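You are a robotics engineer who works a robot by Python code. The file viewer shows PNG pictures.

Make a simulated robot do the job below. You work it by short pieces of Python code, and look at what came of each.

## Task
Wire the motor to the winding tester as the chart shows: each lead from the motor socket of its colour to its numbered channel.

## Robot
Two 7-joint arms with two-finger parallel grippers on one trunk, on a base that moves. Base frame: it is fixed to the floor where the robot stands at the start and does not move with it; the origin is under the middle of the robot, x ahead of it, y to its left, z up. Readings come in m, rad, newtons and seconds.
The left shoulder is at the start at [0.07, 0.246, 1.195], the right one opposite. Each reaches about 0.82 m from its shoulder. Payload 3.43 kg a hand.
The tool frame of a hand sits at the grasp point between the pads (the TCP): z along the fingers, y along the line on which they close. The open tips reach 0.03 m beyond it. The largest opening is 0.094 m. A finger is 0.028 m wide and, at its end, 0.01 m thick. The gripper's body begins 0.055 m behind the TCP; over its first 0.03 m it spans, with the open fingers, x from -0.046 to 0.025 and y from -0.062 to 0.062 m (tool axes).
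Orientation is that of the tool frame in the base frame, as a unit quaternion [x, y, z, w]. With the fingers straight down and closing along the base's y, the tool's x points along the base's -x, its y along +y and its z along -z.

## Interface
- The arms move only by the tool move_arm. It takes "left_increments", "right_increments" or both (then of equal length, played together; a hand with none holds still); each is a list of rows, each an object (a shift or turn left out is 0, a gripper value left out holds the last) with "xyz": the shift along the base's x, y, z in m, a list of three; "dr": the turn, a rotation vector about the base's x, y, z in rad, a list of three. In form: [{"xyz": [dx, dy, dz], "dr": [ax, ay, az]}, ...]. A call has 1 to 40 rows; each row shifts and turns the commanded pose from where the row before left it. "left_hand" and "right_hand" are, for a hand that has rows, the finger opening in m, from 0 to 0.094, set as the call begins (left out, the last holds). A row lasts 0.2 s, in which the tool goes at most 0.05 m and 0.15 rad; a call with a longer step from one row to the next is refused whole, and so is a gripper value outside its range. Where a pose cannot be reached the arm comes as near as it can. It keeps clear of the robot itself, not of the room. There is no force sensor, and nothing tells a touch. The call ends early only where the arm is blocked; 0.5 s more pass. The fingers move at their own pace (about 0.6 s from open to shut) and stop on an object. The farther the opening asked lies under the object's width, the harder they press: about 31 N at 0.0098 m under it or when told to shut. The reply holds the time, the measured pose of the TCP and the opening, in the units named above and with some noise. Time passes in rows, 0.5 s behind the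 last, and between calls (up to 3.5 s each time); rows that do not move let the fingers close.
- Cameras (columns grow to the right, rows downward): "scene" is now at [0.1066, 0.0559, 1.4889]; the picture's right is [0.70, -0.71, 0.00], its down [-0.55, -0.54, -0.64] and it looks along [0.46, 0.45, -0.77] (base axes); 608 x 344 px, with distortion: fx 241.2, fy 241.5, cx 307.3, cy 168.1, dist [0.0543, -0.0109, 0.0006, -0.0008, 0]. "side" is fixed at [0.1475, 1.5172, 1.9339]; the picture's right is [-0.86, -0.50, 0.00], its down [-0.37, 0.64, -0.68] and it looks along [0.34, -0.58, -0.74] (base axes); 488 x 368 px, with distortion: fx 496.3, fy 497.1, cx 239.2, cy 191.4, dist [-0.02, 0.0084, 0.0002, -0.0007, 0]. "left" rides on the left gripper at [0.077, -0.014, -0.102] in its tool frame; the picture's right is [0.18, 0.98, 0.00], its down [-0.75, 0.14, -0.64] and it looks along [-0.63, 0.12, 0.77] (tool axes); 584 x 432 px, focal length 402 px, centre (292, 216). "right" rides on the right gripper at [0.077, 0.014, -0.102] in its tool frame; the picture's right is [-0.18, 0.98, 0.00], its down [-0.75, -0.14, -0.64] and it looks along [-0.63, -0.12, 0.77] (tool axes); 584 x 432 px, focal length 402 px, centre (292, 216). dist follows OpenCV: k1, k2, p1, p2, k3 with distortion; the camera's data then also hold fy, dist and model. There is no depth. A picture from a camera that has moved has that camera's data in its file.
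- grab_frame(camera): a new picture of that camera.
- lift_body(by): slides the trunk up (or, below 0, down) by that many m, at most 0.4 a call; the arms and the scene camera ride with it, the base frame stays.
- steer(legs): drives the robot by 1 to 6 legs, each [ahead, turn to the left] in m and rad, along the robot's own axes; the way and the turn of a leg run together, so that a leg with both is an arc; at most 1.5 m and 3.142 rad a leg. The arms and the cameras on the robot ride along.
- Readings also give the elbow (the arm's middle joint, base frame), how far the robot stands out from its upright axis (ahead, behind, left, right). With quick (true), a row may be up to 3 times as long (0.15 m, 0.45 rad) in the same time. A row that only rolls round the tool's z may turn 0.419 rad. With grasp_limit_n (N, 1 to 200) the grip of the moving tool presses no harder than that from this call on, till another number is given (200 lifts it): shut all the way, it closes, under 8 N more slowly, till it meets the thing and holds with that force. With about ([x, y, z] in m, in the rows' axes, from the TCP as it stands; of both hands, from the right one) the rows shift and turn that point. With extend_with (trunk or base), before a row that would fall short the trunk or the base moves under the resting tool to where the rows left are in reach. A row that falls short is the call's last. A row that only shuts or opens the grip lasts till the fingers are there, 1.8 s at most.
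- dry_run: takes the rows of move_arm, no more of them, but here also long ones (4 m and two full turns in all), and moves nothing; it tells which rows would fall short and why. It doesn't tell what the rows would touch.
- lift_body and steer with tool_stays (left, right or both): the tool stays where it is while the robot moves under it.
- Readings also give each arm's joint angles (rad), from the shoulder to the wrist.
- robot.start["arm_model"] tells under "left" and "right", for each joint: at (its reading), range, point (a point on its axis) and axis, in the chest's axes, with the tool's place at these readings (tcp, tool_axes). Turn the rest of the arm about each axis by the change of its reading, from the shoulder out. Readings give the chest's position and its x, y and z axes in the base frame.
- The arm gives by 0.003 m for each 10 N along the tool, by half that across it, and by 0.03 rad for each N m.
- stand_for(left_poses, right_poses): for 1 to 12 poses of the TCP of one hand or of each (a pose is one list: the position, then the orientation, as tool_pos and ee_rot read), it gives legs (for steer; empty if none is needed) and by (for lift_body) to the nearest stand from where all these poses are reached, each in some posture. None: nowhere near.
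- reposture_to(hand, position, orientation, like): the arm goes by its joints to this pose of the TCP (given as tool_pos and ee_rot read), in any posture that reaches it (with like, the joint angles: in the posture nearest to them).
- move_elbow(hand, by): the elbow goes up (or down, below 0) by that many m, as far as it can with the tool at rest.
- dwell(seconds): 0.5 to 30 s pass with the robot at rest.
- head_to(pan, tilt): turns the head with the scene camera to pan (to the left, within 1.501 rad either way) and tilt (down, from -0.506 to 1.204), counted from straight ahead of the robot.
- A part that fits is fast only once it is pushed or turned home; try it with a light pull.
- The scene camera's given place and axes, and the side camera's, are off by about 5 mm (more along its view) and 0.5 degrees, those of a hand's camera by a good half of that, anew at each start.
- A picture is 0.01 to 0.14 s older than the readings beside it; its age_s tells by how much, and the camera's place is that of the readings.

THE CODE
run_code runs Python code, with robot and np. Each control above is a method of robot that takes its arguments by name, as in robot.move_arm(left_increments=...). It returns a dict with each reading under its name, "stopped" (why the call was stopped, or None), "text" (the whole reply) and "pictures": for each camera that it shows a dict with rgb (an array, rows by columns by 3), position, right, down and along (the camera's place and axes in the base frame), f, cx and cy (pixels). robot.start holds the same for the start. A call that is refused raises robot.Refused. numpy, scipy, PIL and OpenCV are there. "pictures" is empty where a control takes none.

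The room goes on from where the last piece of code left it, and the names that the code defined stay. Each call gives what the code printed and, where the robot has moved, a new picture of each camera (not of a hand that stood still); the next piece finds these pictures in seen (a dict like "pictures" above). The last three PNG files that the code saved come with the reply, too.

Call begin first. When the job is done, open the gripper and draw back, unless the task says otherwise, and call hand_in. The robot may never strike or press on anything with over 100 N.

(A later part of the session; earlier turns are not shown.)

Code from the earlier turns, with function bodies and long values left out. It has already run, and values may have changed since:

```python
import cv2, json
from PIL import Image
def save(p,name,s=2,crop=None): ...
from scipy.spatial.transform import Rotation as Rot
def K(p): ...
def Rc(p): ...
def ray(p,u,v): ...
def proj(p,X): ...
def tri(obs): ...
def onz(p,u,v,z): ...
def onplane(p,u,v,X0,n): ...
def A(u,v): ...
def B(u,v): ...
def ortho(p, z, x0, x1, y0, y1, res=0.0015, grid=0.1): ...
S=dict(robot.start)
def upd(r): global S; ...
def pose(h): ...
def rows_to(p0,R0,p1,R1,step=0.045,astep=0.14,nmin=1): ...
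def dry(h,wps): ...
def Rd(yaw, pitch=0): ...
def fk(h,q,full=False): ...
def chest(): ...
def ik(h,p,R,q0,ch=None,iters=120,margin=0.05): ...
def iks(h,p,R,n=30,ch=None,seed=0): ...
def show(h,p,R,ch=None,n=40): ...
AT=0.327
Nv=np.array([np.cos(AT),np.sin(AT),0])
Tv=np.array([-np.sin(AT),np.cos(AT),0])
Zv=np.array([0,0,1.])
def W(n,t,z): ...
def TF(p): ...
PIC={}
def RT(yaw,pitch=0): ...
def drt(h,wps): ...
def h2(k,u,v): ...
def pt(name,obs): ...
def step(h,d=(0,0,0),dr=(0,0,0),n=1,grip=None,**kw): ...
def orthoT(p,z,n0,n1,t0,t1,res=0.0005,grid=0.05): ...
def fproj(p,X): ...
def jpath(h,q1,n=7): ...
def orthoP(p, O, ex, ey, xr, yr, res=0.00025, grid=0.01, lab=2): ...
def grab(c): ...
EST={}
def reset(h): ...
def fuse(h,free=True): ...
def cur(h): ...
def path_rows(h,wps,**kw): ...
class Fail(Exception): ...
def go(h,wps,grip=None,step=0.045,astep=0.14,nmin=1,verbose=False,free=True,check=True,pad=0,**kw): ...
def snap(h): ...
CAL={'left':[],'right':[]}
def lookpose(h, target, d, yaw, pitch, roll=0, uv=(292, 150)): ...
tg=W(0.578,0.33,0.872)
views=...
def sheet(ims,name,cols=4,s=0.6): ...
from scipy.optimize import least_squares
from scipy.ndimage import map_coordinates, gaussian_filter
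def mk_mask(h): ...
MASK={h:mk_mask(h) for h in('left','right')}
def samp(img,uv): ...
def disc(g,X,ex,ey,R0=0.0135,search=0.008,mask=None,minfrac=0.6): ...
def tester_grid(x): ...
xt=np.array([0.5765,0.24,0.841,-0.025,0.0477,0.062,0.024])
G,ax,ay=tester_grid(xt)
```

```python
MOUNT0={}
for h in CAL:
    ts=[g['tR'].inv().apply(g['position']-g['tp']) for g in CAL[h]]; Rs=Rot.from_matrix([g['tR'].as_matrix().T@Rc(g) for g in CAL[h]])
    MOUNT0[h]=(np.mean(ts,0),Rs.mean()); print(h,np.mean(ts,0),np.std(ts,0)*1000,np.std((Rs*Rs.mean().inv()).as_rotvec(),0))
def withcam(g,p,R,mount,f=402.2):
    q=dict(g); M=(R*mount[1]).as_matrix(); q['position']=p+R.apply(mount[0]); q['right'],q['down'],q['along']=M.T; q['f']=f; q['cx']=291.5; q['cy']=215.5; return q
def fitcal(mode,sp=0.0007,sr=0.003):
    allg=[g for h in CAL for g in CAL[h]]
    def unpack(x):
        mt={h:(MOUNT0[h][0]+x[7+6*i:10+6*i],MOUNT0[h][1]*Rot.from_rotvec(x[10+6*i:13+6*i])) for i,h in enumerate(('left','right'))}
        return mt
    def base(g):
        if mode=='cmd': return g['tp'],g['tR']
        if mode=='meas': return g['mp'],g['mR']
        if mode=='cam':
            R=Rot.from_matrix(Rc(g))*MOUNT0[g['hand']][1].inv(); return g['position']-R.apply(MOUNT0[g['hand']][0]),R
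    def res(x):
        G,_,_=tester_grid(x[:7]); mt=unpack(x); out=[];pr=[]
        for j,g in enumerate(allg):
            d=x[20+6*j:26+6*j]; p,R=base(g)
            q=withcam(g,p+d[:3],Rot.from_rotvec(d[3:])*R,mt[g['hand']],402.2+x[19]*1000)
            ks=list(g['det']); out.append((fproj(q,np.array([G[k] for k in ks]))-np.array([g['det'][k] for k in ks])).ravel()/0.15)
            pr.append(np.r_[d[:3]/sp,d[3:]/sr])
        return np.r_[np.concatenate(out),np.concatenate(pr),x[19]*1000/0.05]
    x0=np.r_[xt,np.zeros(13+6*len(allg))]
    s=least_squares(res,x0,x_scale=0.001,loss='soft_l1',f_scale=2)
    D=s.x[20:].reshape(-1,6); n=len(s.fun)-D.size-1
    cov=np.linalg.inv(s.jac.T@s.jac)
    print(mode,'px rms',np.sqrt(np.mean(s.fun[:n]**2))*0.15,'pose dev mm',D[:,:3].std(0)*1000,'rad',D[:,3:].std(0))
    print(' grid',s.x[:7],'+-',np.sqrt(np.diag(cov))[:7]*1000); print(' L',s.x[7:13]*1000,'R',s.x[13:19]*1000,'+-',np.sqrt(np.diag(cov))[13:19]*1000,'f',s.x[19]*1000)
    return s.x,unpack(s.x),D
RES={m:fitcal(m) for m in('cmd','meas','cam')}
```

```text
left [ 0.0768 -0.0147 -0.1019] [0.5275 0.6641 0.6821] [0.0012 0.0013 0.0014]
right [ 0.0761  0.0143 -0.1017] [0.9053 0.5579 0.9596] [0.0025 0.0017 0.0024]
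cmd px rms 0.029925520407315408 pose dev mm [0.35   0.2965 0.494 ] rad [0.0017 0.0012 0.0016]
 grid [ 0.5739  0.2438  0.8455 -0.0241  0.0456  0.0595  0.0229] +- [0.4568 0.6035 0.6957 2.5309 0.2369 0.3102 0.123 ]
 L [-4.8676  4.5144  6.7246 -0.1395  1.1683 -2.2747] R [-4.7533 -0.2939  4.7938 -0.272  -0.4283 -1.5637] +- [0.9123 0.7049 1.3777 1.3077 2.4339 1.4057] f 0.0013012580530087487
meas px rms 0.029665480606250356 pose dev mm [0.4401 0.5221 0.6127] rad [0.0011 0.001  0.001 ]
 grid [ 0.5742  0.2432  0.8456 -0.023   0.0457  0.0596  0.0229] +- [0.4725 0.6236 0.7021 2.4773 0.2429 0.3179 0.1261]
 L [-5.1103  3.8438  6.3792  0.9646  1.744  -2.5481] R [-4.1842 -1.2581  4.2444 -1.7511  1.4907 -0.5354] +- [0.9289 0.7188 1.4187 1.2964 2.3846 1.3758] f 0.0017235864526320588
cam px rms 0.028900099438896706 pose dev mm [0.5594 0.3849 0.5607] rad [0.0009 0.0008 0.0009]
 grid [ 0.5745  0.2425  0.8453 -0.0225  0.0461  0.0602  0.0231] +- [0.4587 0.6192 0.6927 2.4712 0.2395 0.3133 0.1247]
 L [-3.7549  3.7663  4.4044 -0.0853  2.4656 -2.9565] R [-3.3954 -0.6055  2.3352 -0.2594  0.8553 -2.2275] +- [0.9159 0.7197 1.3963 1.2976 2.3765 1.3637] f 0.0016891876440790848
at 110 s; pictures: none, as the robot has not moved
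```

```python
def campose(g):
    R=Rot.from_matrix(Rc(g))*MOUNT0[g['hand']][1].inv(); return g['position']-R.apply(MOUNT0[g['hand']][0]),R
def bestpose(g):
    cp,cR=campose(g)
    return 0.5*g['tp']+0.25*g['mp']+0.25*cp, Rot.concatenate([g['tR'],g['mR'],cR]).mean([0.3,0.35,0.35])
allg=[g for h in CAL for g in CAL[h]]
def unpack(x): return {h:(MOUNT0[h][0]+x[7+6*i:10+6*i],MOUNT0[h][1]*Rot.from_rotvec(x[10+6*i:13+6*i])) for i,h in enumerate(('left','right'))}
BP=[bestpose(g) for g in allg]
def res(x):
    G,_,_=tester_grid(np.r_[x[:4],0.046,0.06,0.023]); mt=unpack(x); out=[];pr=[]
    for j,g in enumerate(allg):
        d=x[20+6*j:26+6*j]; p,R=BP[j]
        q=withcam(g,p+d[:3],Rot.from_rotvec(d[3:])*R,mt[g['hand']])
        ks=list(g['det']); out.append((fproj(q,np.array([G[k] for k in ks]))-np.array([g['det'][k] for k in ks])).ravel()/0.05)
        pr.append(np.r_[d[:3]/0.0004,d[3:]/0.0012])
    return np.r_[np.concatenate(out),np.concatenate(pr),x[4:7]*1e3,x[19]*1e3]
s=least_squares(res,np.r_[xt[:4],np.zeros(16+6*len(allg))],x_scale=0.001)
D=s.x[20:].reshape(-1,6); sd_=np.sqrt(np.diag(np.linalg.inv(s.jac.T@s.jac)))
print(s.x[:4],sd_[:4]*1000,'\nL',s.x[7:13]*1000,'R',s.x[13:19]*1000,sd_[13:19]*1000,D.std(0)*1000)
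MOUNT=unpack(s.x); XT=np.r_[s.x[:4],0.046,0.06,0.023]; TS,TAX,TAY=tester_grid(XT)
print({h:MOUNT[h][0] for h in MOUNT})
for k in TS: print(k,TF(TS[k]))
def snap(h):
    g=grab(h); g['tp'],g['tR']=cur(h); g['mp'],g['mR']=pose(h); g['hand']=h
    p,R=bestpose(g); q=withcam(g,p,R,MOUNT[h]); q['p'],q['R']=p,R; q['raw']=g; return q
def toolcam(g): return withcam(g,np.zeros(3),Rot.identity(),MOUNT[g['hand']])
for h in('left','right'):
    g=toolcam(CAL[h][0]); im=cv2.resize(np.clip(g['rgb']*1.6,0,255).astype(np.uint8),None,fx=2,fy=2,interpolation=cv2.INTER_CUBIC)
    for sy in(-1,1):
        pts=np.array([[0.014,0.047*sy,-0.03],[0.014,0.047*sy,0.03],[-0.014,0.047*sy,0.03],[-0.014,0.047*sy,-0.03]])
        cv2.polylines(im,[np.round((fproj(g,pts)+0.5)*2-0.5).astype(np.int32)],False,(255,255,0),1)
    Image.fromarray(im[100:650]).save(h+'.png')
```

```text
[ 0.574   0.2429  0.8454 -0.0241] [0.2278 0.2092 0.3561 0.9891] 
L [-3.8039  3.945   4.8957 -0.2093  1.647  -1.995 ] R [-3.4735 -0.5787  2.8667 -0.9186  0.789  -0.8133] [0.2325 0.3071 0.368  0.4326 0.9481 0.5268] [0.3141 0.2201 0.4452 0.758  0.7275 0.8873]
{'left': array([ 0.073 , -0.0108, -0.097 ]), 'right': array([ 0.0726,  0.0137, -0.0988])}
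10 [0.574  0.2429 0.8454]
5 [0.5746 0.2659 0.9054]
9 [0.5751 0.2889 0.8454]
4 [0.5757 0.3119 0.9054]
8 [0.5762 0.3349 0.8454]
3 [0.5768 0.3578 0.9054]
7 [0.5774 0.3808 0.8454]
2 [0.5779 0.4038 0.9054]
6 [0.5785 0.4268 0.8454]
1 [0.579  0.4498 0.9054]
at 110 s; pictures: left.png, right.png
```

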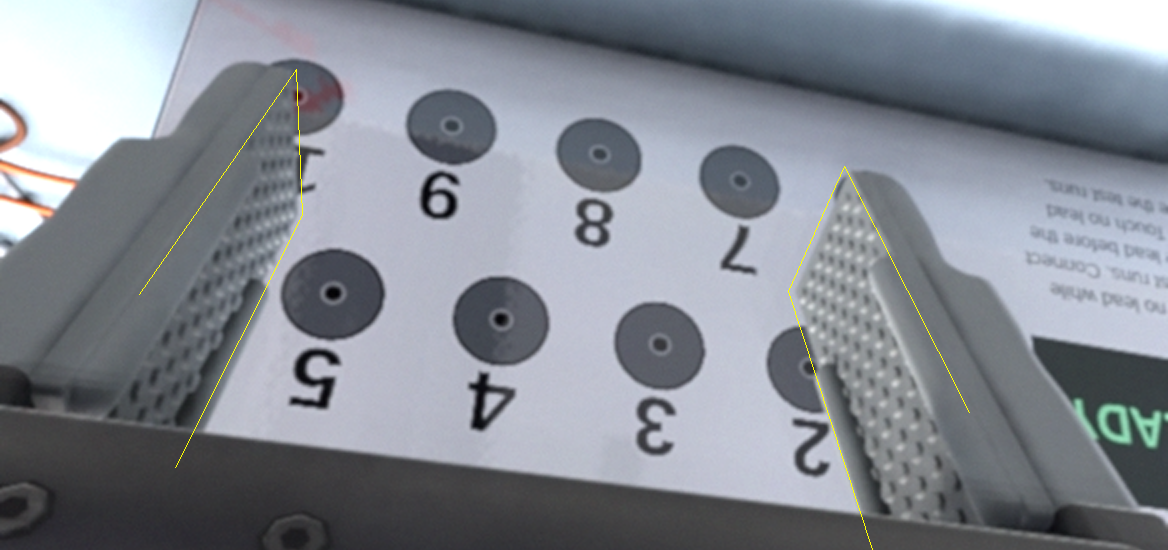

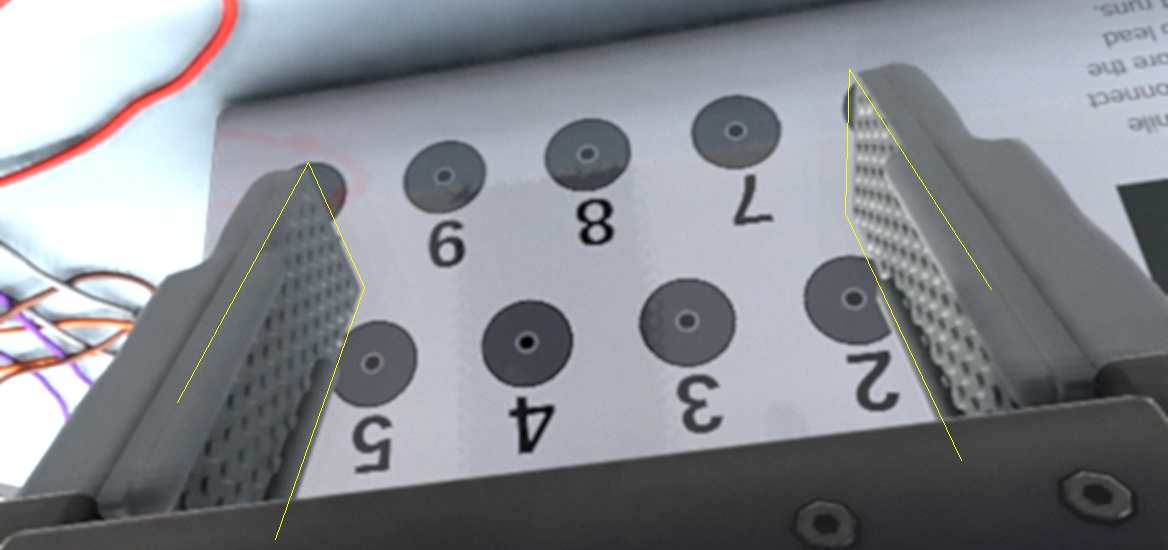

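```python
def base():
    c,C=chest(); return TF(c)[:2],np.arctan2(C[1,0],C[0,0])-AT,c[2]
def drive(legs,**kw):
    r=upd(robot.steer(legs=legs,**kw)); reset('left'); reset('right'); print('base',base()); return r
go('left',[(W(0.33,0.70,1.05),RT(-0.2,0.5))])
drive([[0.23,0]])
MV=[]
for p,R in [(W(0.76,0.08,0.95),RT(0.3,0.5)),(W(0.80,0.06,0.95),RT(0.8,0.5)),(W(0.84,0.01,0.97),RT(1.2,0.55)),(W(0.85,0.02,0.95),RT(1.35,0.8))]:
    try: go('right',[(p,R)],pad=1,verbose=True); MV.append(snap('right'))
    except Fail as e: print(e)
sheet(MV,'a.png',2,1.0)
```

```text
Traceback (most recent call last):
  File "code31", line 6, in <module>
    go('left',[(W(0.33,0.70,1.05),RT(-0.2,0.5))])
    ~~^^^^^^^^^^^^^^^^^^^^^^^^^^^^^^^^^^^^^^^^^^^
  File "code26", line 25, in go
    if 'fall short' in t: raise Fail(t)
                          ^^^^^^^^^^^^^
Fail: left hand would fall short: row 1 (row 1: joint 4 at its end (1 is at the shoulder); short by 0.229 m and 0.209 rad; another posture of the arm reaches the last pose; with extend_with the robot looks for a place from which the rows are in reach)
at 110 s; pictures: scene, side
```

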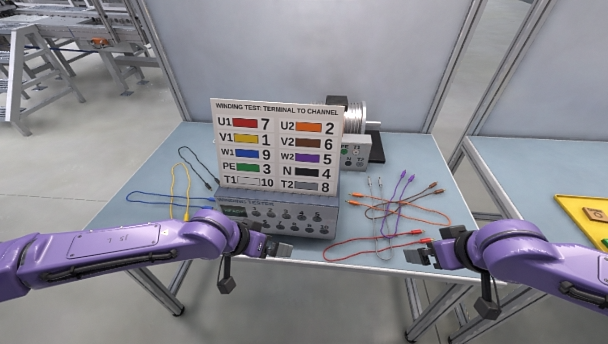

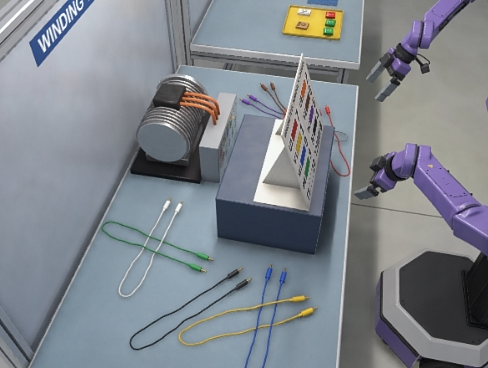

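```python
go('left',[(W(0.47,0.62,0.98),RT(-0.3,0.5)),(W(0.38,0.74,1.0),RT(-0.2,0.4))],verbose=True)
drive([[0.23,0]])
MV=[]
for p,R in [(W(0.76,0.08,0.95),RT(0.3,0.5)),(W(0.80,0.06,0.95),RT(0.8,0.5)),(W(0.84,0.01,0.97),RT(1.2,0.55)),(W(0.85,0.02,0.95),RT(1.35,0.8))]:
    try: go('right',[(p,R)],pad=1,verbose=True); MV.append(snap('right'))
    except Fail as e: print(e)
sheet(MV,'a.png',2,1.0)
```

```text
left at [0.381  0.7407 0.999 ] err [ 1.   0.7 -1. ] [-0.    -0.004 -0.   ] grip 0.0939
base (array([0.2521, 0.2448]), np.float64(-0.0052810681565522155), np.float64(1.1982))
right at [0.7587 0.0787 0.9504] err [-1.3 -1.3  0.4] [-0.     0.001 -0.002] grip 0.0941
right at [0.8013 0.0604 0.9525] err [1.3 0.4 2.5] [ 0.002  0.001 -0.   ] grip 0.0941
right at [0.8395 0.0101 0.9701] err [-0.5  0.1  0.1] [ 0.006 -0.001 -0.001] grip 0.0941
right at [0.85   0.0182 0.9509] err [ 0.  -1.8  0.9] [ 0.001  0.001 -0.003] grip 0.0941
at 120 s; pictures: scene, right, left, side, a.png
```

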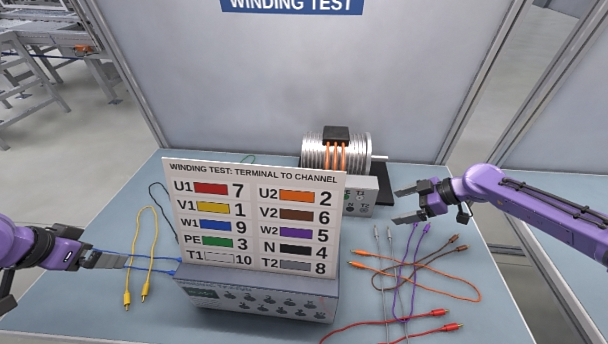

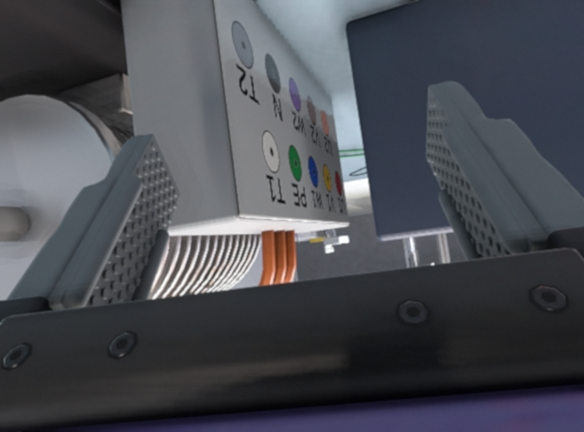

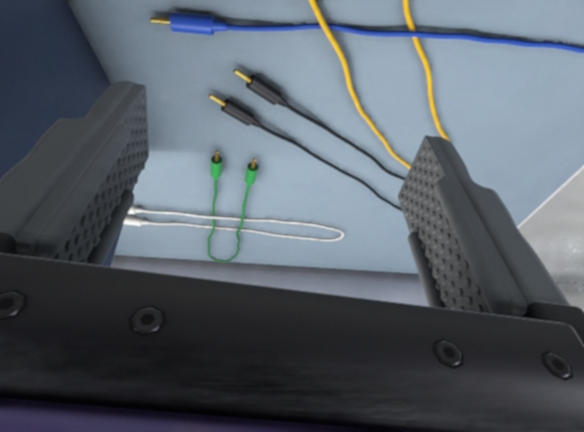

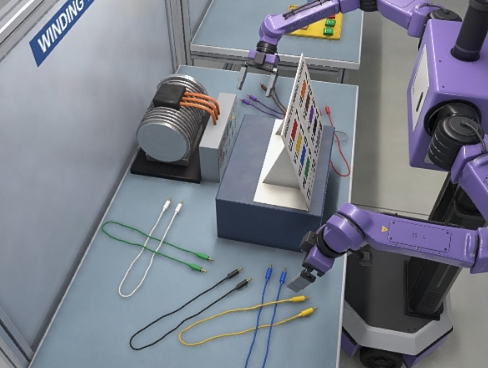

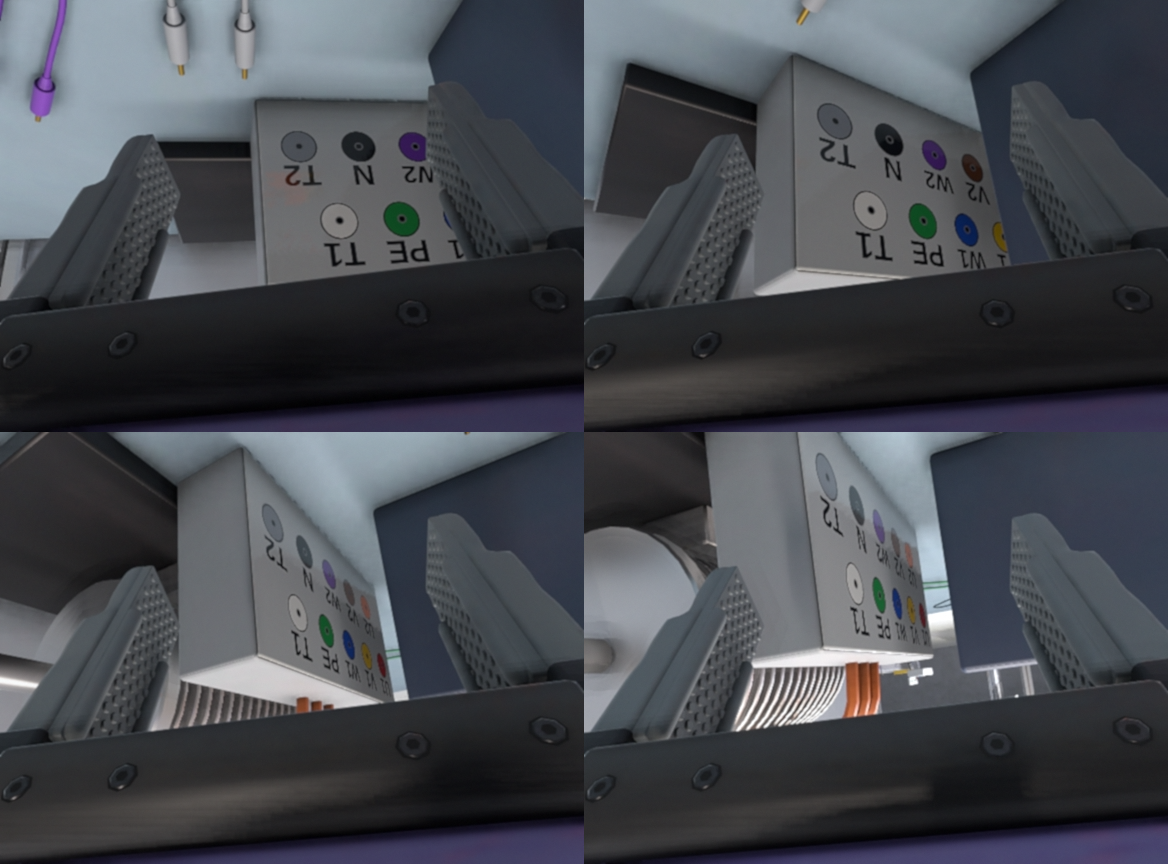

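```python
LOW=['grey','black','purple','brown','orange']; UP=['white','green','blue','yellow','red']
def motor_grid(x):
    G,ax,ay=tester_grid(np.r_[x[:4],0.046,0.06,0.023])
    return {**{LOW[i]:G[10-i] for i in range(5)},**{UP[i]:G[5-i] for i in range(5)}},ax,ay
xm=np.array([0.903,0.116,0.8454,0.0])
for rep in range(2):
    G,ax,ay=motor_grid(xm)
    for g in MV:
        g['det']={}
        for k,X in G.items():
            d=disc(g,X,ay,Zv,R0=0.014,mask=MASK['right'],minfrac=0.8,search=0.008 if rep==0 else 0.003)
            if d is not None and d[2]<0.25: g['det'][k]=d[0]
        print(list(g['det']))
    def res(x):
        G,_,_=motor_grid(x[:4]); out=[];pr=[]
        for j,g in enumerate(MV):
            d=x[4+6*j:10+6*j]; q=withcam(g,g['p']+d[:3],Rot.from_rotvec(d[3:])*g['R'],MOUNT['right'])
            ks=list(g['det']); out.append((fproj(q,np.array([G[k] for k in ks]))-np.array([g['det'][k] for k in ks])).ravel()/0.1)
            pr.append(np.r_[d[:3]/0.0005,d[3:]/0.0015])
        return np.r_[np.concatenate(out),np.concatenate(pr)]
    s=least_squares(res,np.r_[xm,np.zeros(6*len(MV))],x_scale=0.001,loss='soft_l1'); xm=s.x[:4]
    print(xm,np.sqrt(np.diag(np.linalg.inv(s.jac.T@s.jac)))[:4]*1000,np.sqrt(np.mean(s.fun**2)),s.x[4:].reshape(-1,6)*1000)
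MS,MAX,MAY=motor_grid(xm)
MVc=[withcam(g,g['p']+d[:3],Rot.from_rotvec(d[3:])*g['R'],MOUNT['right']) for g,d in zip(MV,s.x[4:].reshape(-1,6))]
for k in MS: print(k,TF(MS[k]))
save(MV[3],'a.png',4,(200,0,460,260)); save(MV[1],'b.png',4,(150,30,450,310)); save(MV[2],'c.png',4,(170,0,460,290))
```

```text
['grey', 'black', 'white', 'green']
['grey', 'black', 'purple', 'brown', 'white', 'green', 'blue']
['grey', 'black', 'purple', 'brown', 'white', 'green', 'blue', 'yellow']
['grey', 'black', 'purple', 'green', 'blue']
[ 0.901   0.113   0.8452 -0.0036] [0.3119 0.3149 0.3042 0.994 ] 0.4507793825739581 [[-0.2674 -0.1519  0.4087 -0.449  -0.8347  0.3003]
 [-0.0126  0.1619 -0.0175  2.0491 -0.7859 -0.1757]
 [-0.0521 -0.323  -0.1537  1.2159 -0.1613 -0.2969]
 [ 0.3754  0.3085 -0.1595 -0.1652 -0.5317  0.0453]]
['grey', 'black', 'white', 'green']
['grey', 'black', 'purple', 'brown', 'white', 'green', 'blue']
['grey', 'black', 'purple', 'brown', 'white', 'green', 'blue', 'red']
['grey', 'black', 'purple', 'white', 'green', 'blue']
[ 0.9009  0.113   0.8451 -0.0039] [0.3176 0.3028 0.2929 1.0064] 0.5656477392887849 [[-0.3089 -0.1261  0.2993 -0.3935 -0.8028  0.254 ]
 [-0.0717  0.1757 -0.1101  2.0877 -0.711  -0.2874]
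 [ 0.0229 -0.2378 -0.0096  0.0951  0.8034 -0.2866]
 [ 0.3971  0.1823 -0.1455 -0.3902  0.072   0.1938]]
grey [0.9009 0.113  0.8451]
black [0.9011 0.159  0.8451]
purple [0.9013 0.205  0.8451]
brown [0.9015 0.251  0.8451]
orange [0.9016 0.297  0.8451]
white [0.901  0.136  0.9051]
green [0.9012 0.182  0.9051]
blue [0.9014 0.228  0.9051]
yellow [0.9016 0.274  0.9051]
red [0.9017 0.32   0.9051]
at 120 s; pictures: a.png, b.png, c.png
```

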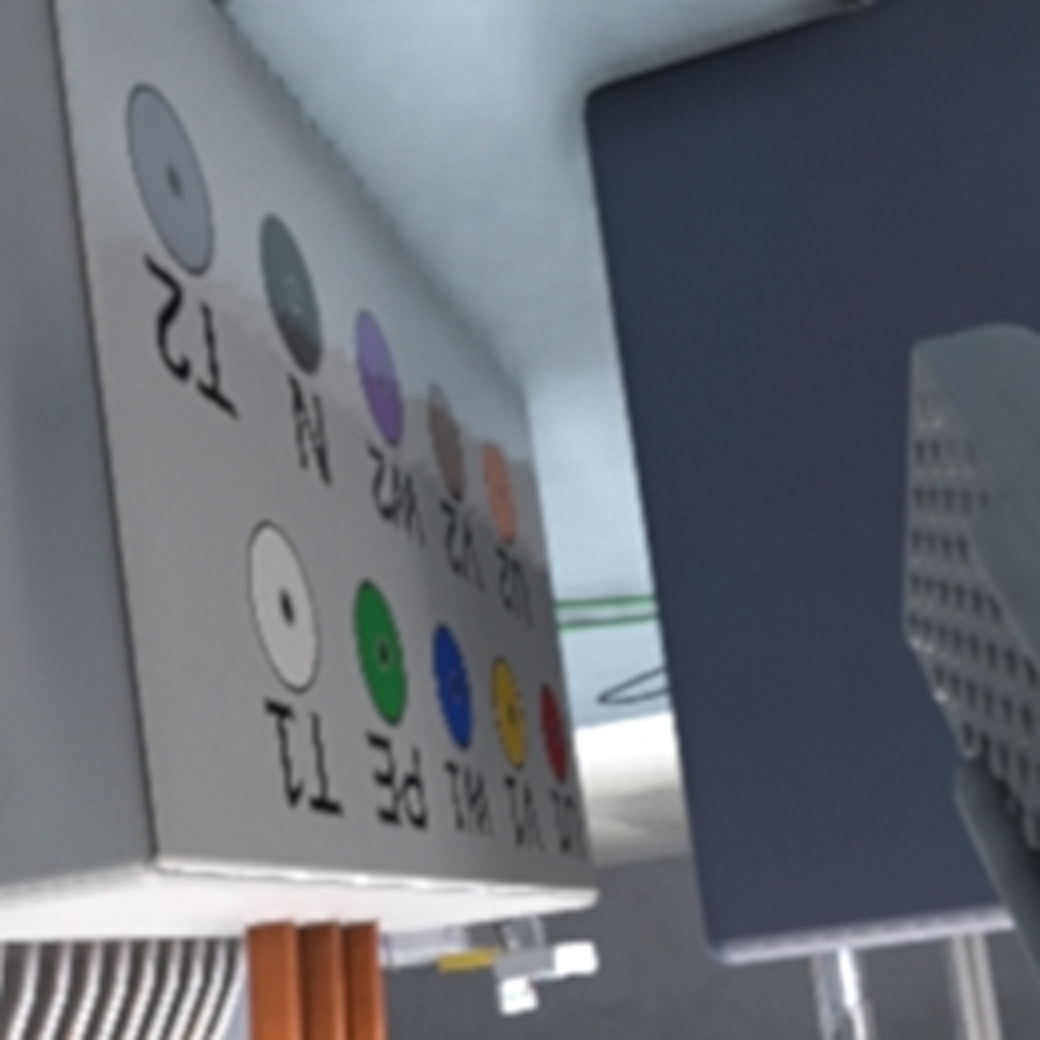

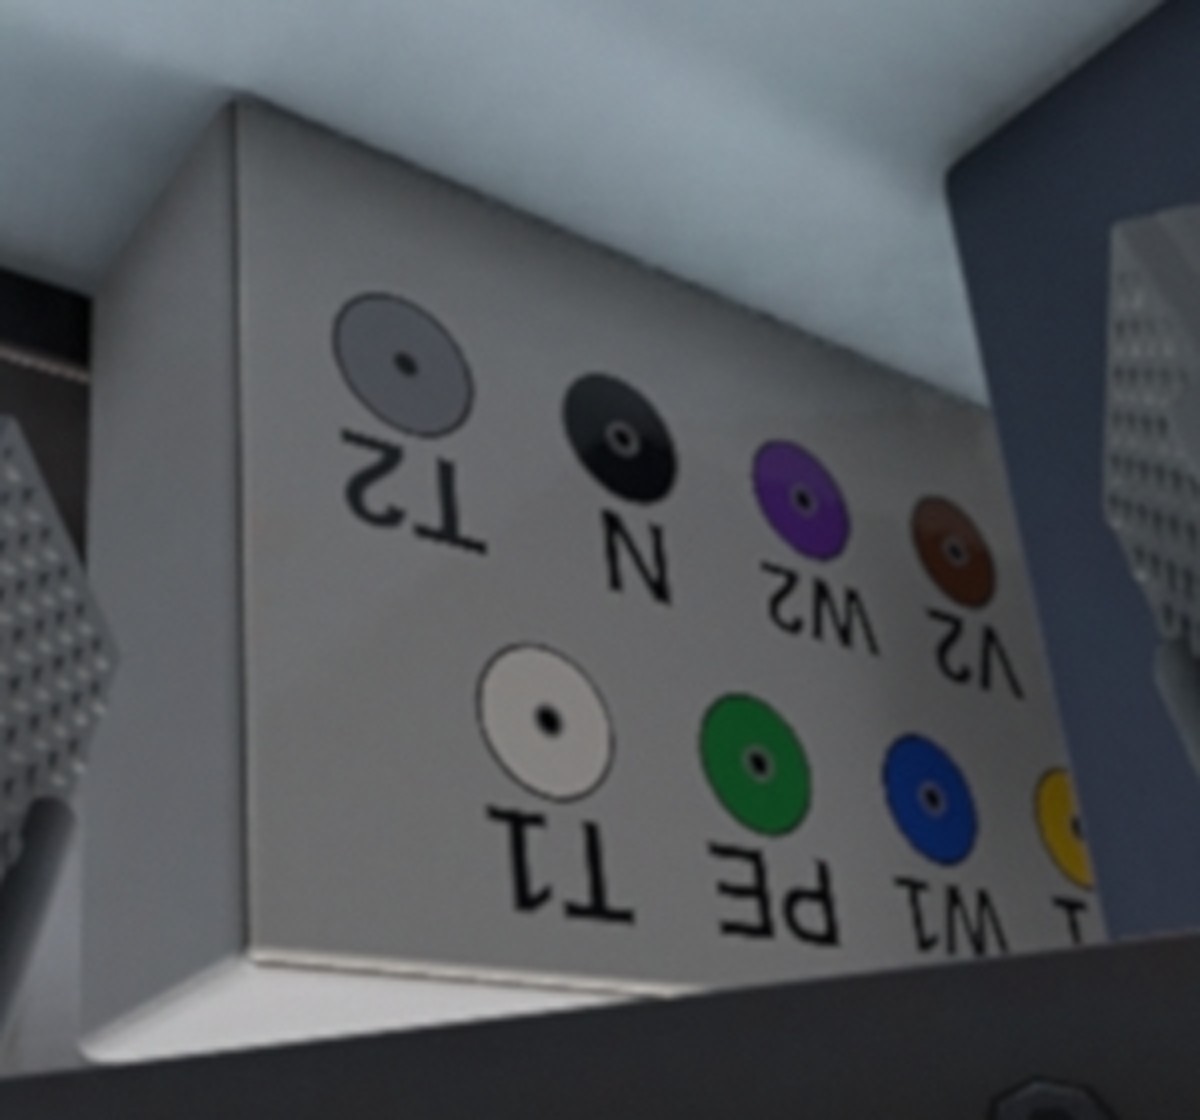

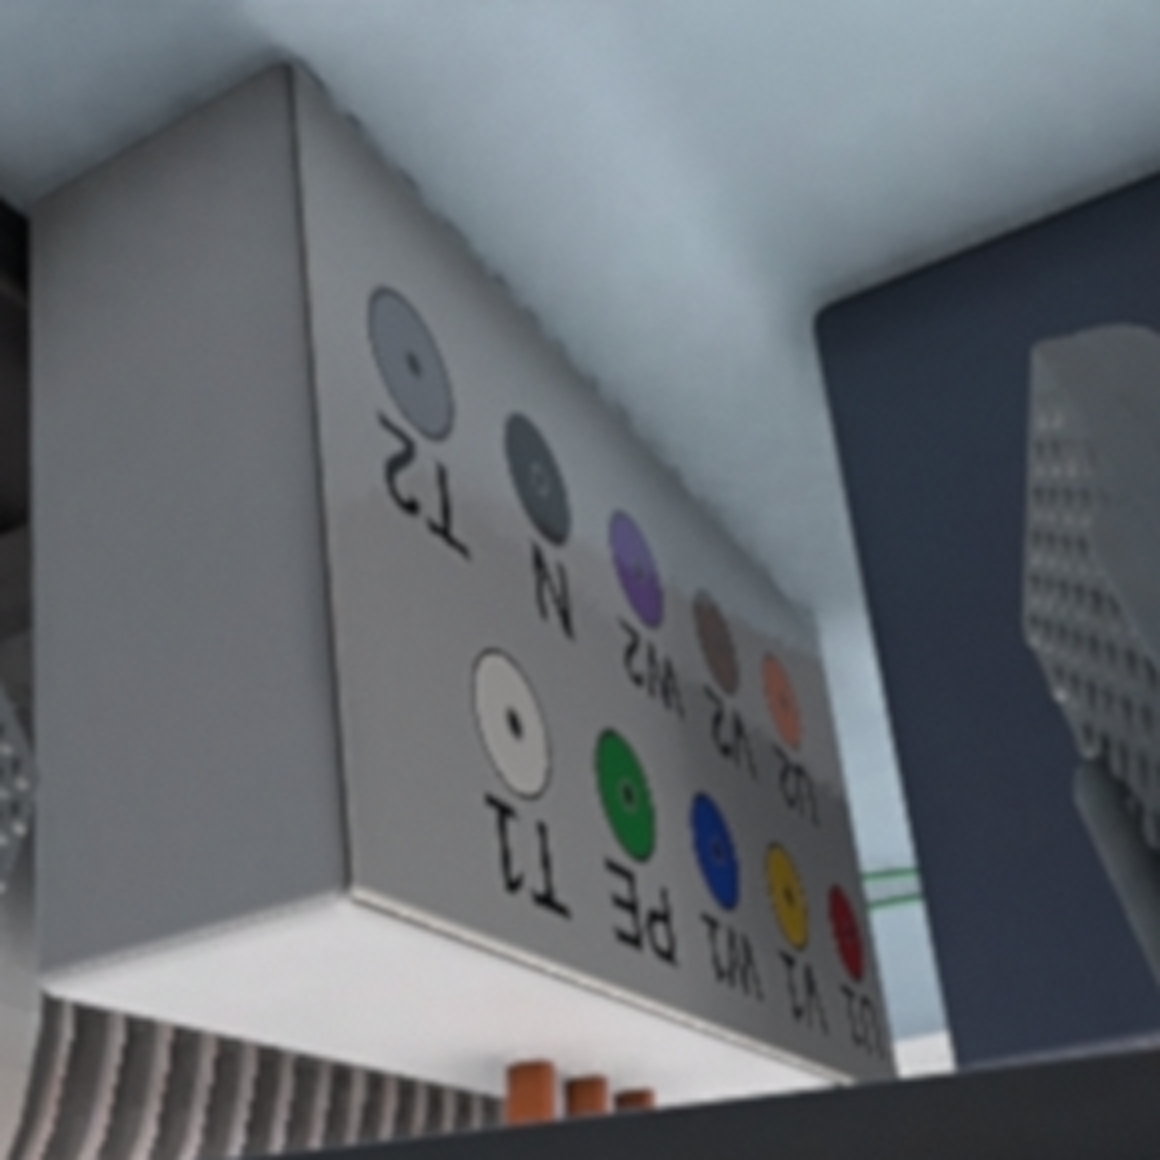

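```python
def cr(g,u,v,s,x0,y0): return (g,x0+(u+0.5)/s-0.5,y0+(v+0.5)/s-0.5)
a_=lambda u,v: cr(MVc[3],u,v,4,200,0); b_=lambda u,v: cr(MVc[1],u,v,4,150,30); c_=lambda u,v: cr(MVc[2],u,v,4,170,0)
pt('tester back right bottom',[a_(583,92),b_(943,174),c_(812,313),(MVc[0],429,58)])
print('tester back right top (on t=.2005)',TF(onplane(*a_(712,957),W(0,0.2005,0),Tv)), TF(onplane(*a_(583,92),W(0,0.2005,0),Tv)))
pt('box top front right',[a_(158,864),b_(250,958),c_(351,891)])
pt('box top back right',[b_(80,1050),c_(38,988)])
pt('box bottom front right',[b_(238,92),c_(291,58)])
print('box top front left',TF(onplane(*a_(598,897),W(0.9022,0,0),Nv)),TF(onplane(*a_(598,897),W(0,0,0.9455),Zv)))
for u,v in[(531,1063),(587,1078),(634,1091)]: print('cable',TF(onz(*c_(u,v),0.9455)))
g=MV[0]
Image.fromarray(orthoP(g,W(0.85,0.05,0.8075),-Tv,-Nv,(-0.05,0.05),(-0.04,0.06),res=0.0001,grid=0.005)).save('a.png')
```

```text
tester back right bottom [0.8528 0.203  0.8019] [0.0005, 0.0003, 0.0002, 0.001]
tester back right top (on t=.2005) [0.8522 0.2005 0.9685] [0.8522 0.2005 0.8028]
box top front right [0.9019 0.0838 0.9475] [0.0, 0.0003, 0.0003]
box top back right [0.9598 0.083  0.9484] [0.0003, 0.0003]
box bottom front right [0.902  0.0843 0.8008] [0.0001, 0.0001]
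box top front left [0.9022 0.3501 0.9485] [0.9168 0.4208 0.9455]
cable [0.9466 0.2166 0.9455]
cable [0.9466 0.2439 0.9455]
cable [0.9469 0.2702 0.9455]
at 120 s; pictures: a.png
```

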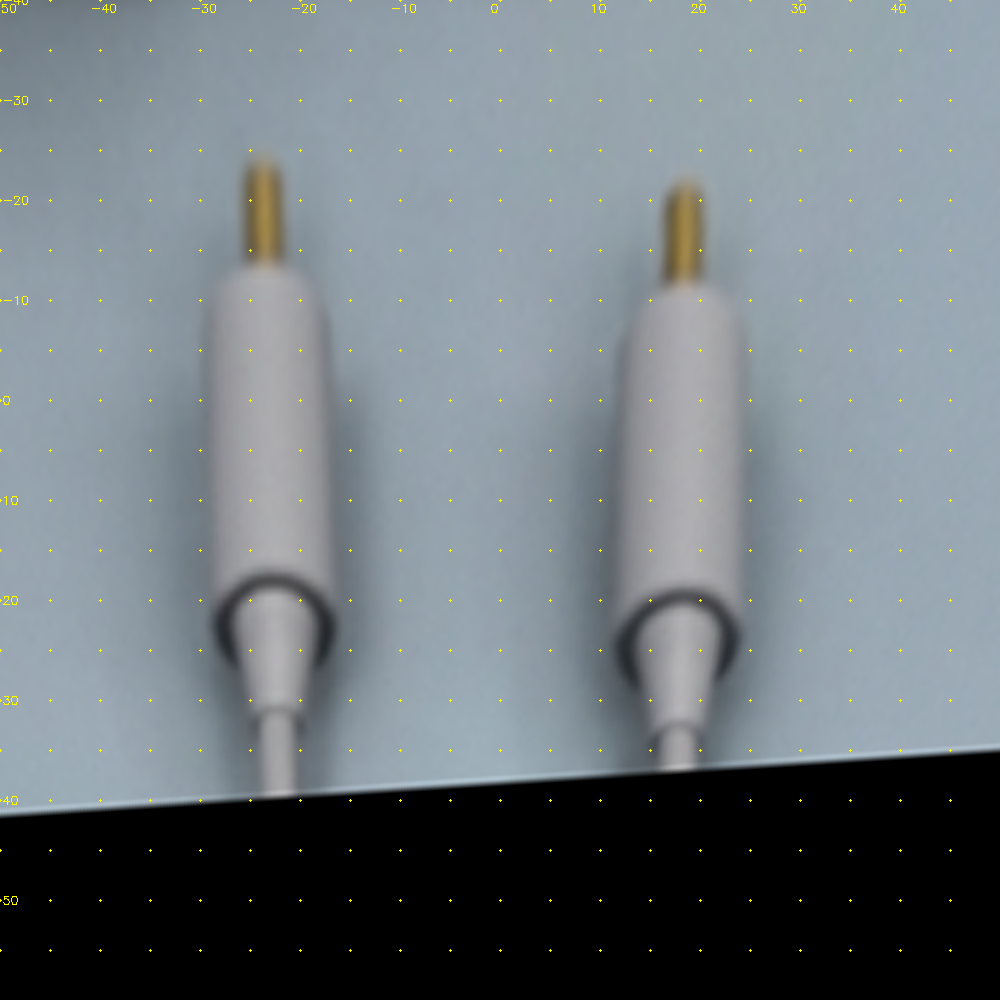

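```python
ZP=0.8064
def unit(v): v=np.array(v,float); return v/np.linalg.norm(v,axis=-1,keepdims=True)
def plug_edges(cam,tip,a,parts='all'):
    # returns 3d edge points and outward 3d directions
    P_=[];D_=[];Wt=[]
    v=unit(tip-0.03*a-cam); u=unit(np.cross(a,v)); w=np.cross(u,a); w=w*np.sign(w@v)  # w: away from camera
    ca=a@v; sa=np.sqrt(1-ca*ca); hid=0.006*ca/max(sa,0.1)
    def side(ss,rr,wt):
        for s_,r_ in zip(ss,rr):
            for sg in(-1,1): P_.append(tip-s_*a+sg*r_*u); D_.append(sg*u); Wt.append(wt)
    side(np.linspace(0.018,0.044,8),[0.006]*8,1)
    e=0.015-max(hid,0)
    if e>0.003: side(np.linspace(0.002,e,4),[0.002]*4,1)
    for th in(-0.4,0,0.4):
        o=np.cos(th)*(-w if ca>0 else w)+np.sin(th)*u
        P_.append(tip+0.0012*o); D_.append(unit(a+0.0*o)); Wt.append(1.5)
    for th in(-1.1,-0.8,0.8,1.1):
        o=np.cos(th)*(-w if ca>0 else w)+np.sin(th)*u
        P_.append(tip-0.016*a+0.006*o); D_.append(unit(a*1.0+np.sin(th)*u*0.5)); Wt.append(1)
        o=np.cos(th)*(w if ca>0 else -w)+np.sin(th)*u
        P_.append(tip-0.046*a+0.006*o); D_.append(unit(-a*1.0+np.sin(th)*u*0.5)); Wt.append(0.7)
    side(np.linspace(0.05,0.055,2),[0.0034,0.0027],0.5)
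    return np.array(P_),np.array(D_),np.array(Wt)
def plug_score(g,tip,a,mask=None,d=0.9):
    img=g.setdefault('f32',g['rgb'].astype(np.float32))
    P_,D_,Wt=plug_edges(g['position'],tip,a); uv=fproj(g,P_); n=unit(fproj(g,P_+D_*0.001)-uv)
    c=np.linalg.norm(samp(img,uv+n*d)-samp(img,uv-n*d),axis=1)
    ok=(uv[:,0]>1)&(uv[:,0]<img.shape[1]-2)&(uv[:,1]>1)&(uv[:,1]<img.shape[0]-2)
    if mask is not None: ok&=samp(mask.astype(np.float32),uv)<0.5
    return (np.sqrt(c+4)*Wt*ok).sum()/Wt.sum()
from scipy.optimize import minimize
def fit_gen(gs,fun,x0,rng,masks=None,n=500,seed=0):
    rs=np.random.default_rng(seed); x0=np.array(x0,float); rng=np.array(rng,float); masks=masks or [None]*len(gs)
    sc=lambda x,d: sum(plug_score(g,*fun(x),m,d) for g,m in zip(gs,masks))
    c=[x0]+[x0+rs.uniform(-1,1,len(x0))*rng for i in range(n)]; v=[sc(x,1.8) for x in c]; best=None
    for i in np.argsort(v)[::-1][:3]:
        x=c[i]
        for d,k in((1.6,0.2),(0.9,0.05)):
            r=minimize(lambda y:-sc(x+y*rng,d),np.zeros(len(x0)),method='Nelder-Mead',options={'initial_simplex':np.vstack([np.zeros(len(x0)),k*np.eye(len(x0))]),'xatol':3e-3,'fatol':1e-3}); x=x+r.x*rng
        if best is None or r.fun<best[0]: best=(r.fun,x)
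    return best[1],-best[0]/len(gs)
def adir(yaw,el=0): return np.cos(el)*(np.cos(yaw)*Nv+np.sin(yaw)*Tv)+np.sin(el)*Zv
def tplug(x): a=adir(x[2]); return W(x[0],x[1],ZP)+0.031*a,a
def draw_plug(g,tip,a,s=4,half=60,gain=1.0,extra=None):
    c=fproj(g,tip-0.028*a)[0]; M=np.array([[s,0,half*s-c[0]*s],[0,s,half*s-c[1]*s]])
    im=cv2.warpAffine(np.clip(g['rgb']*float(gain),0,255).astype(np.uint8),M,(2*half*s,2*half*s),flags=cv2.INTER_CUBIC)
    P_,_,_=plug_edges(g['position'],tip,a)
    for uv in fproj(g,P_): cv2.circle(im,tuple(np.round(M@np.r_[uv,1]).astype(int)),1,(0,255,255),-1)
    if extra is not None:
        for uv in fproj(g,extra): cv2.drawMarker(im,tuple(np.round(M@np.r_[uv,1]).astype(int)),(255,0,255),cv2.MARKER_CROSS,9)
    return im
import time; t0=time.time()
ims=[]
for x0 in([0.843,0.072,0],[0.84,0.03,0.05]):
    x,s_=fit_gen([MV[0]],tplug,x0,[0.005,0.005,0.15]); print(x,s_); ims.append(draw_plug(MV[0],*tplug(x)))
print(time.time()-t0); sheet(ims,'a.png',2,1)
```

```text
[0.8432 0.0732 0.0167] 6.1012424732341195
[ 0.8409  0.0319 -0.0159] 6.2946372997345295
2.6505608558654785
at 120 s; pictures: a.png
```

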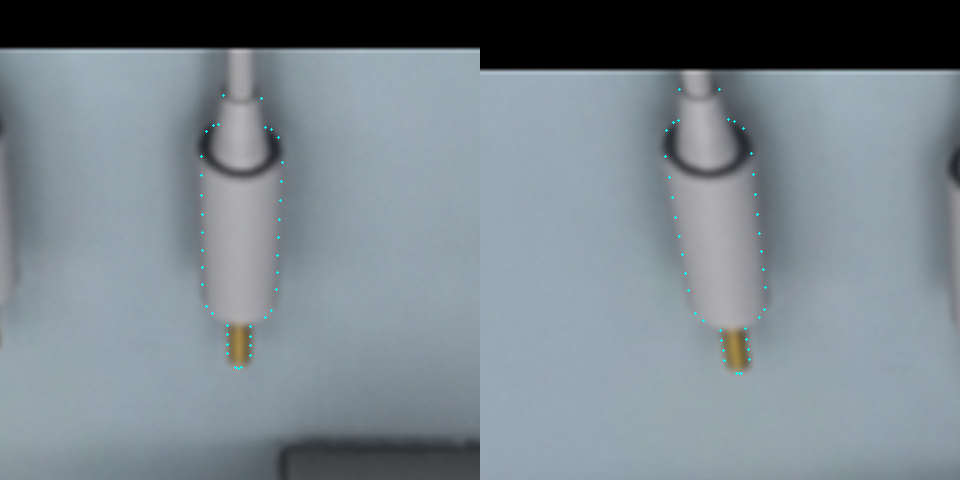

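```python
ZT=0.8004
def grasp_pose(x,pitch=0.38,back=0.019,dz=0.0):
    tip,a=tplug(x); R=RT(x[2],pitch)
    fc=R.apply([-0.014,0,0.03]); lo=min(R.apply([0.014,0,0.03])[2],fc[2])
    p=tip-a*(back+fc@a); p[2]=ZT+dz-lo
    return p,R
x=np.array([0.8409,0.0319,-0.0159])
p,R=grasp_pose(x)
go('right',[(W(0.82,0.02,0.93),RT(0.5,0.5)),(p+0.045*Zv,R)],grip=0.06,pad=1,verbose=True)
g=snap('right'); x,s_=fit_gen([g],tplug,x,[0.003,0.003,0.08],[MASK['right']]); print(x,s_)
im1=draw_plug(g,*tplug(x))
p,R=grasp_pose(x)
go('right',[(p+0.015*Zv,R)],grip=0.03,pad=2)
go('right',[(p,R)],nmin=2,pad=1,verbose=True,free=False)
g=snap('right'); im2=draw_plug(g,*tplug(x))
sheet([im1,im2],'a.png',2,1)
```

```text
right at [0.8279 0.0331 0.879 ] err [-0.9  1.   0.5] [ 0.004 -0.004  0.005] grip 0.0602
[ 0.8407  0.0323 -0.0176] 5.425505393951251
right at [0.8279 0.0305 0.8337] err [-0.7 -2.   0.2] [ 0.005 -0.006  0.002] grip 0.0298
at 124 s; pictures: scene, right, side, a.png
```

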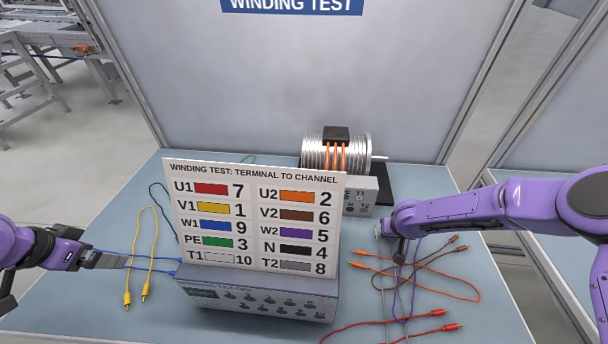

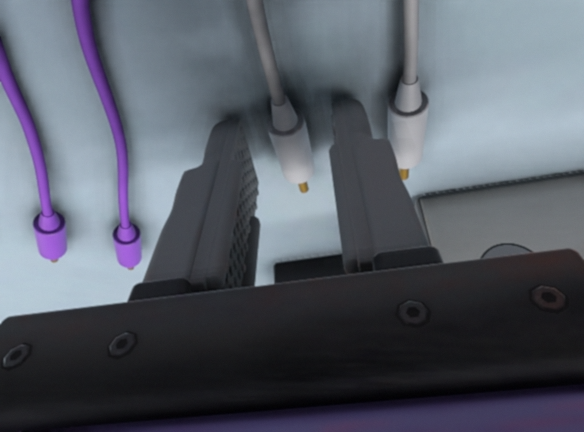

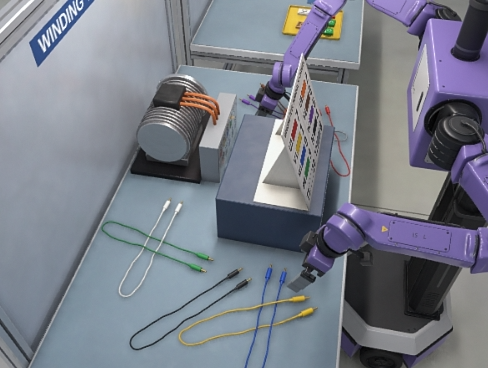

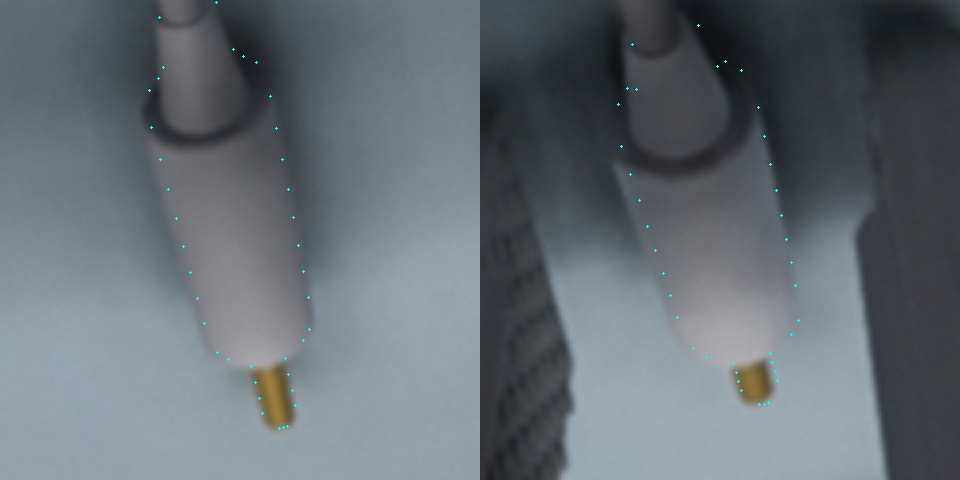

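```python
def grip(h,w,n=1,**kw):
    r=upd(robot.move_arm(**{h+'_increments':[{'xyz':[0,0,0]}]*n,h+'_hand':w},**kw)); return S[h+'_grip_width']
HELD={}
def sethold(h,tip,a):
    p,R=cur(h); t_=R.inv().apply(tip-p); a_=R.inv().apply(a); HELD[h]=np.array([t_[0],t_[2],np.arctan2(a_[2],-a_[0]),0,0]); return HELD[h]
def hplug(x):
    a=unit([-np.cos(x[2]),x[4],np.sin(x[2])]); return np.array([x[0],x[3],x[1]]),a
print(grip('right',0.0,2)); print(sethold('right',*tplug(x)))
go('right',[(cur('right')[0]+0.08*Zv-0.03*Nv,None)],step=0.02,pad=1,verbose=True)
g=snap('right'); gt=toolcam(g)
Image.fromarray(draw_plug(gt,*hplug(HELD['right']),gain=1.3)).save('a.png')
```

```text
0.0112
[-0.03    0.0411  0.38    0.      0.    ]
right at [0.7986 0.0328 0.9139] err [-0.   0.4  0.4] [ 0.005 -0.006  0.002] grip 0.0112
at 127 s; pictures: scene, right, side, a.png
```

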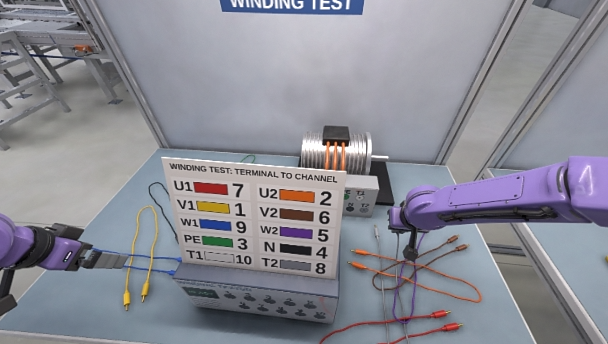

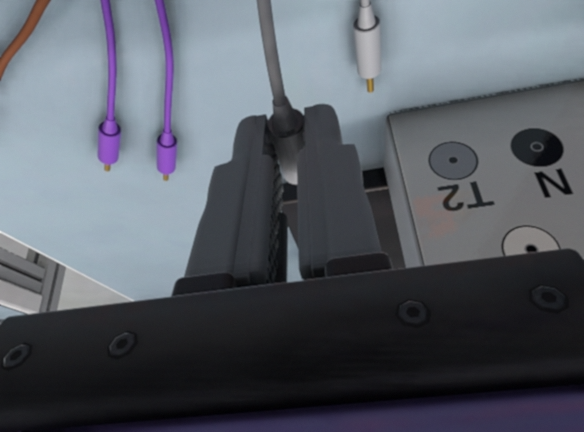

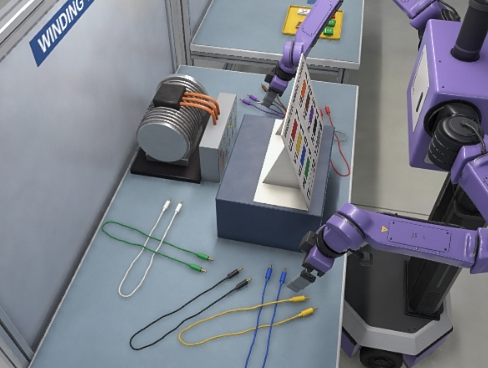

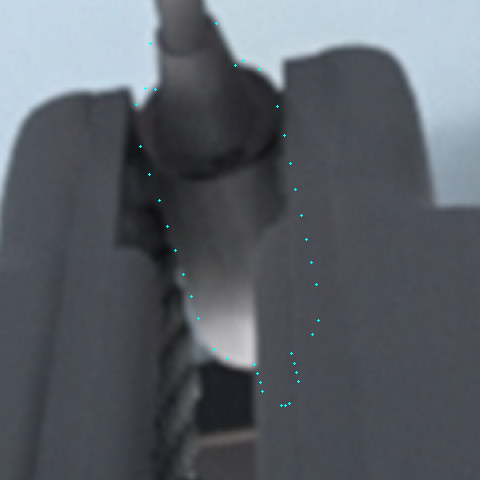

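```python
go('right',[(W(0.72,0.05,0.98),None)],step=0.03)
h0=HELD['right'].copy()
drive([[-0.12,0]])
def plugpose(h,tip,R): return tip-R.apply(hplug(HELD[h])[0]),R
def plugR(h,yaw,el=0,roll=0):
    # tool orientation so that the held plug points along adir(yaw,el); roll about plug axis
    a=adir(yaw,el); R=RT(yaw,HELD[h][2]+el)
    b=R.apply(hplug(HELD[h])[1]); v=np.cross(b,a); R=Rot.from_rotvec(v)*R
    return Rot.from_rotvec(a*roll)*R
AY=XT[3]; AM_=xm[3]
R=plugR('right',AY)
p,_=plugpose('right',TS[8]-TAX*0.03,R)
go('right',[(W(0.52,0.12,0.95),R),(p+0.03*Zv,R),(p,R)],step=0.03,pad=1,verbose=True)
pl,Rl=lookpose('left',TS[8]-TAX*0.04,0.24,-1.25,0.75,uv=(285,130)); print(TF(pl))
go('left',[(W(0.48,0.62,0.96),RT(-0.8,0.6)),(pl,Rl)],pad=1,verbose=True)
g=snap('left')
def wplug(h,x=None):
    p,R=cur(h); t_,a_=hplug(HELD[h] if x is None else x); return p+R.apply(t_),R.apply(a_)
Image.fromarray(draw_plug(g,*wplug('right'),gain=1.3,s=5,half=80,extra=np.array([TS[8],TS[7],TS[9]]))).save('a.png')
```

```text
base (array([0.1305, 0.2468]), np.float64(-0.004332391817491454), np.float64(1.1974))
right at [0.5029 0.3353 0.8718] err [-0.3 -1.3 -0.7] [-0.004  0.006  0.001] grip 0.0111
[0.5019 0.4295 0.9032]
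left at [0.5013 0.4284 0.9052] err [-0.6 -1.2  2. ] [-0.     0.003 -0.   ] grip 0.0939
at 136 s; pictures: scene, right, left, side, a.png
```

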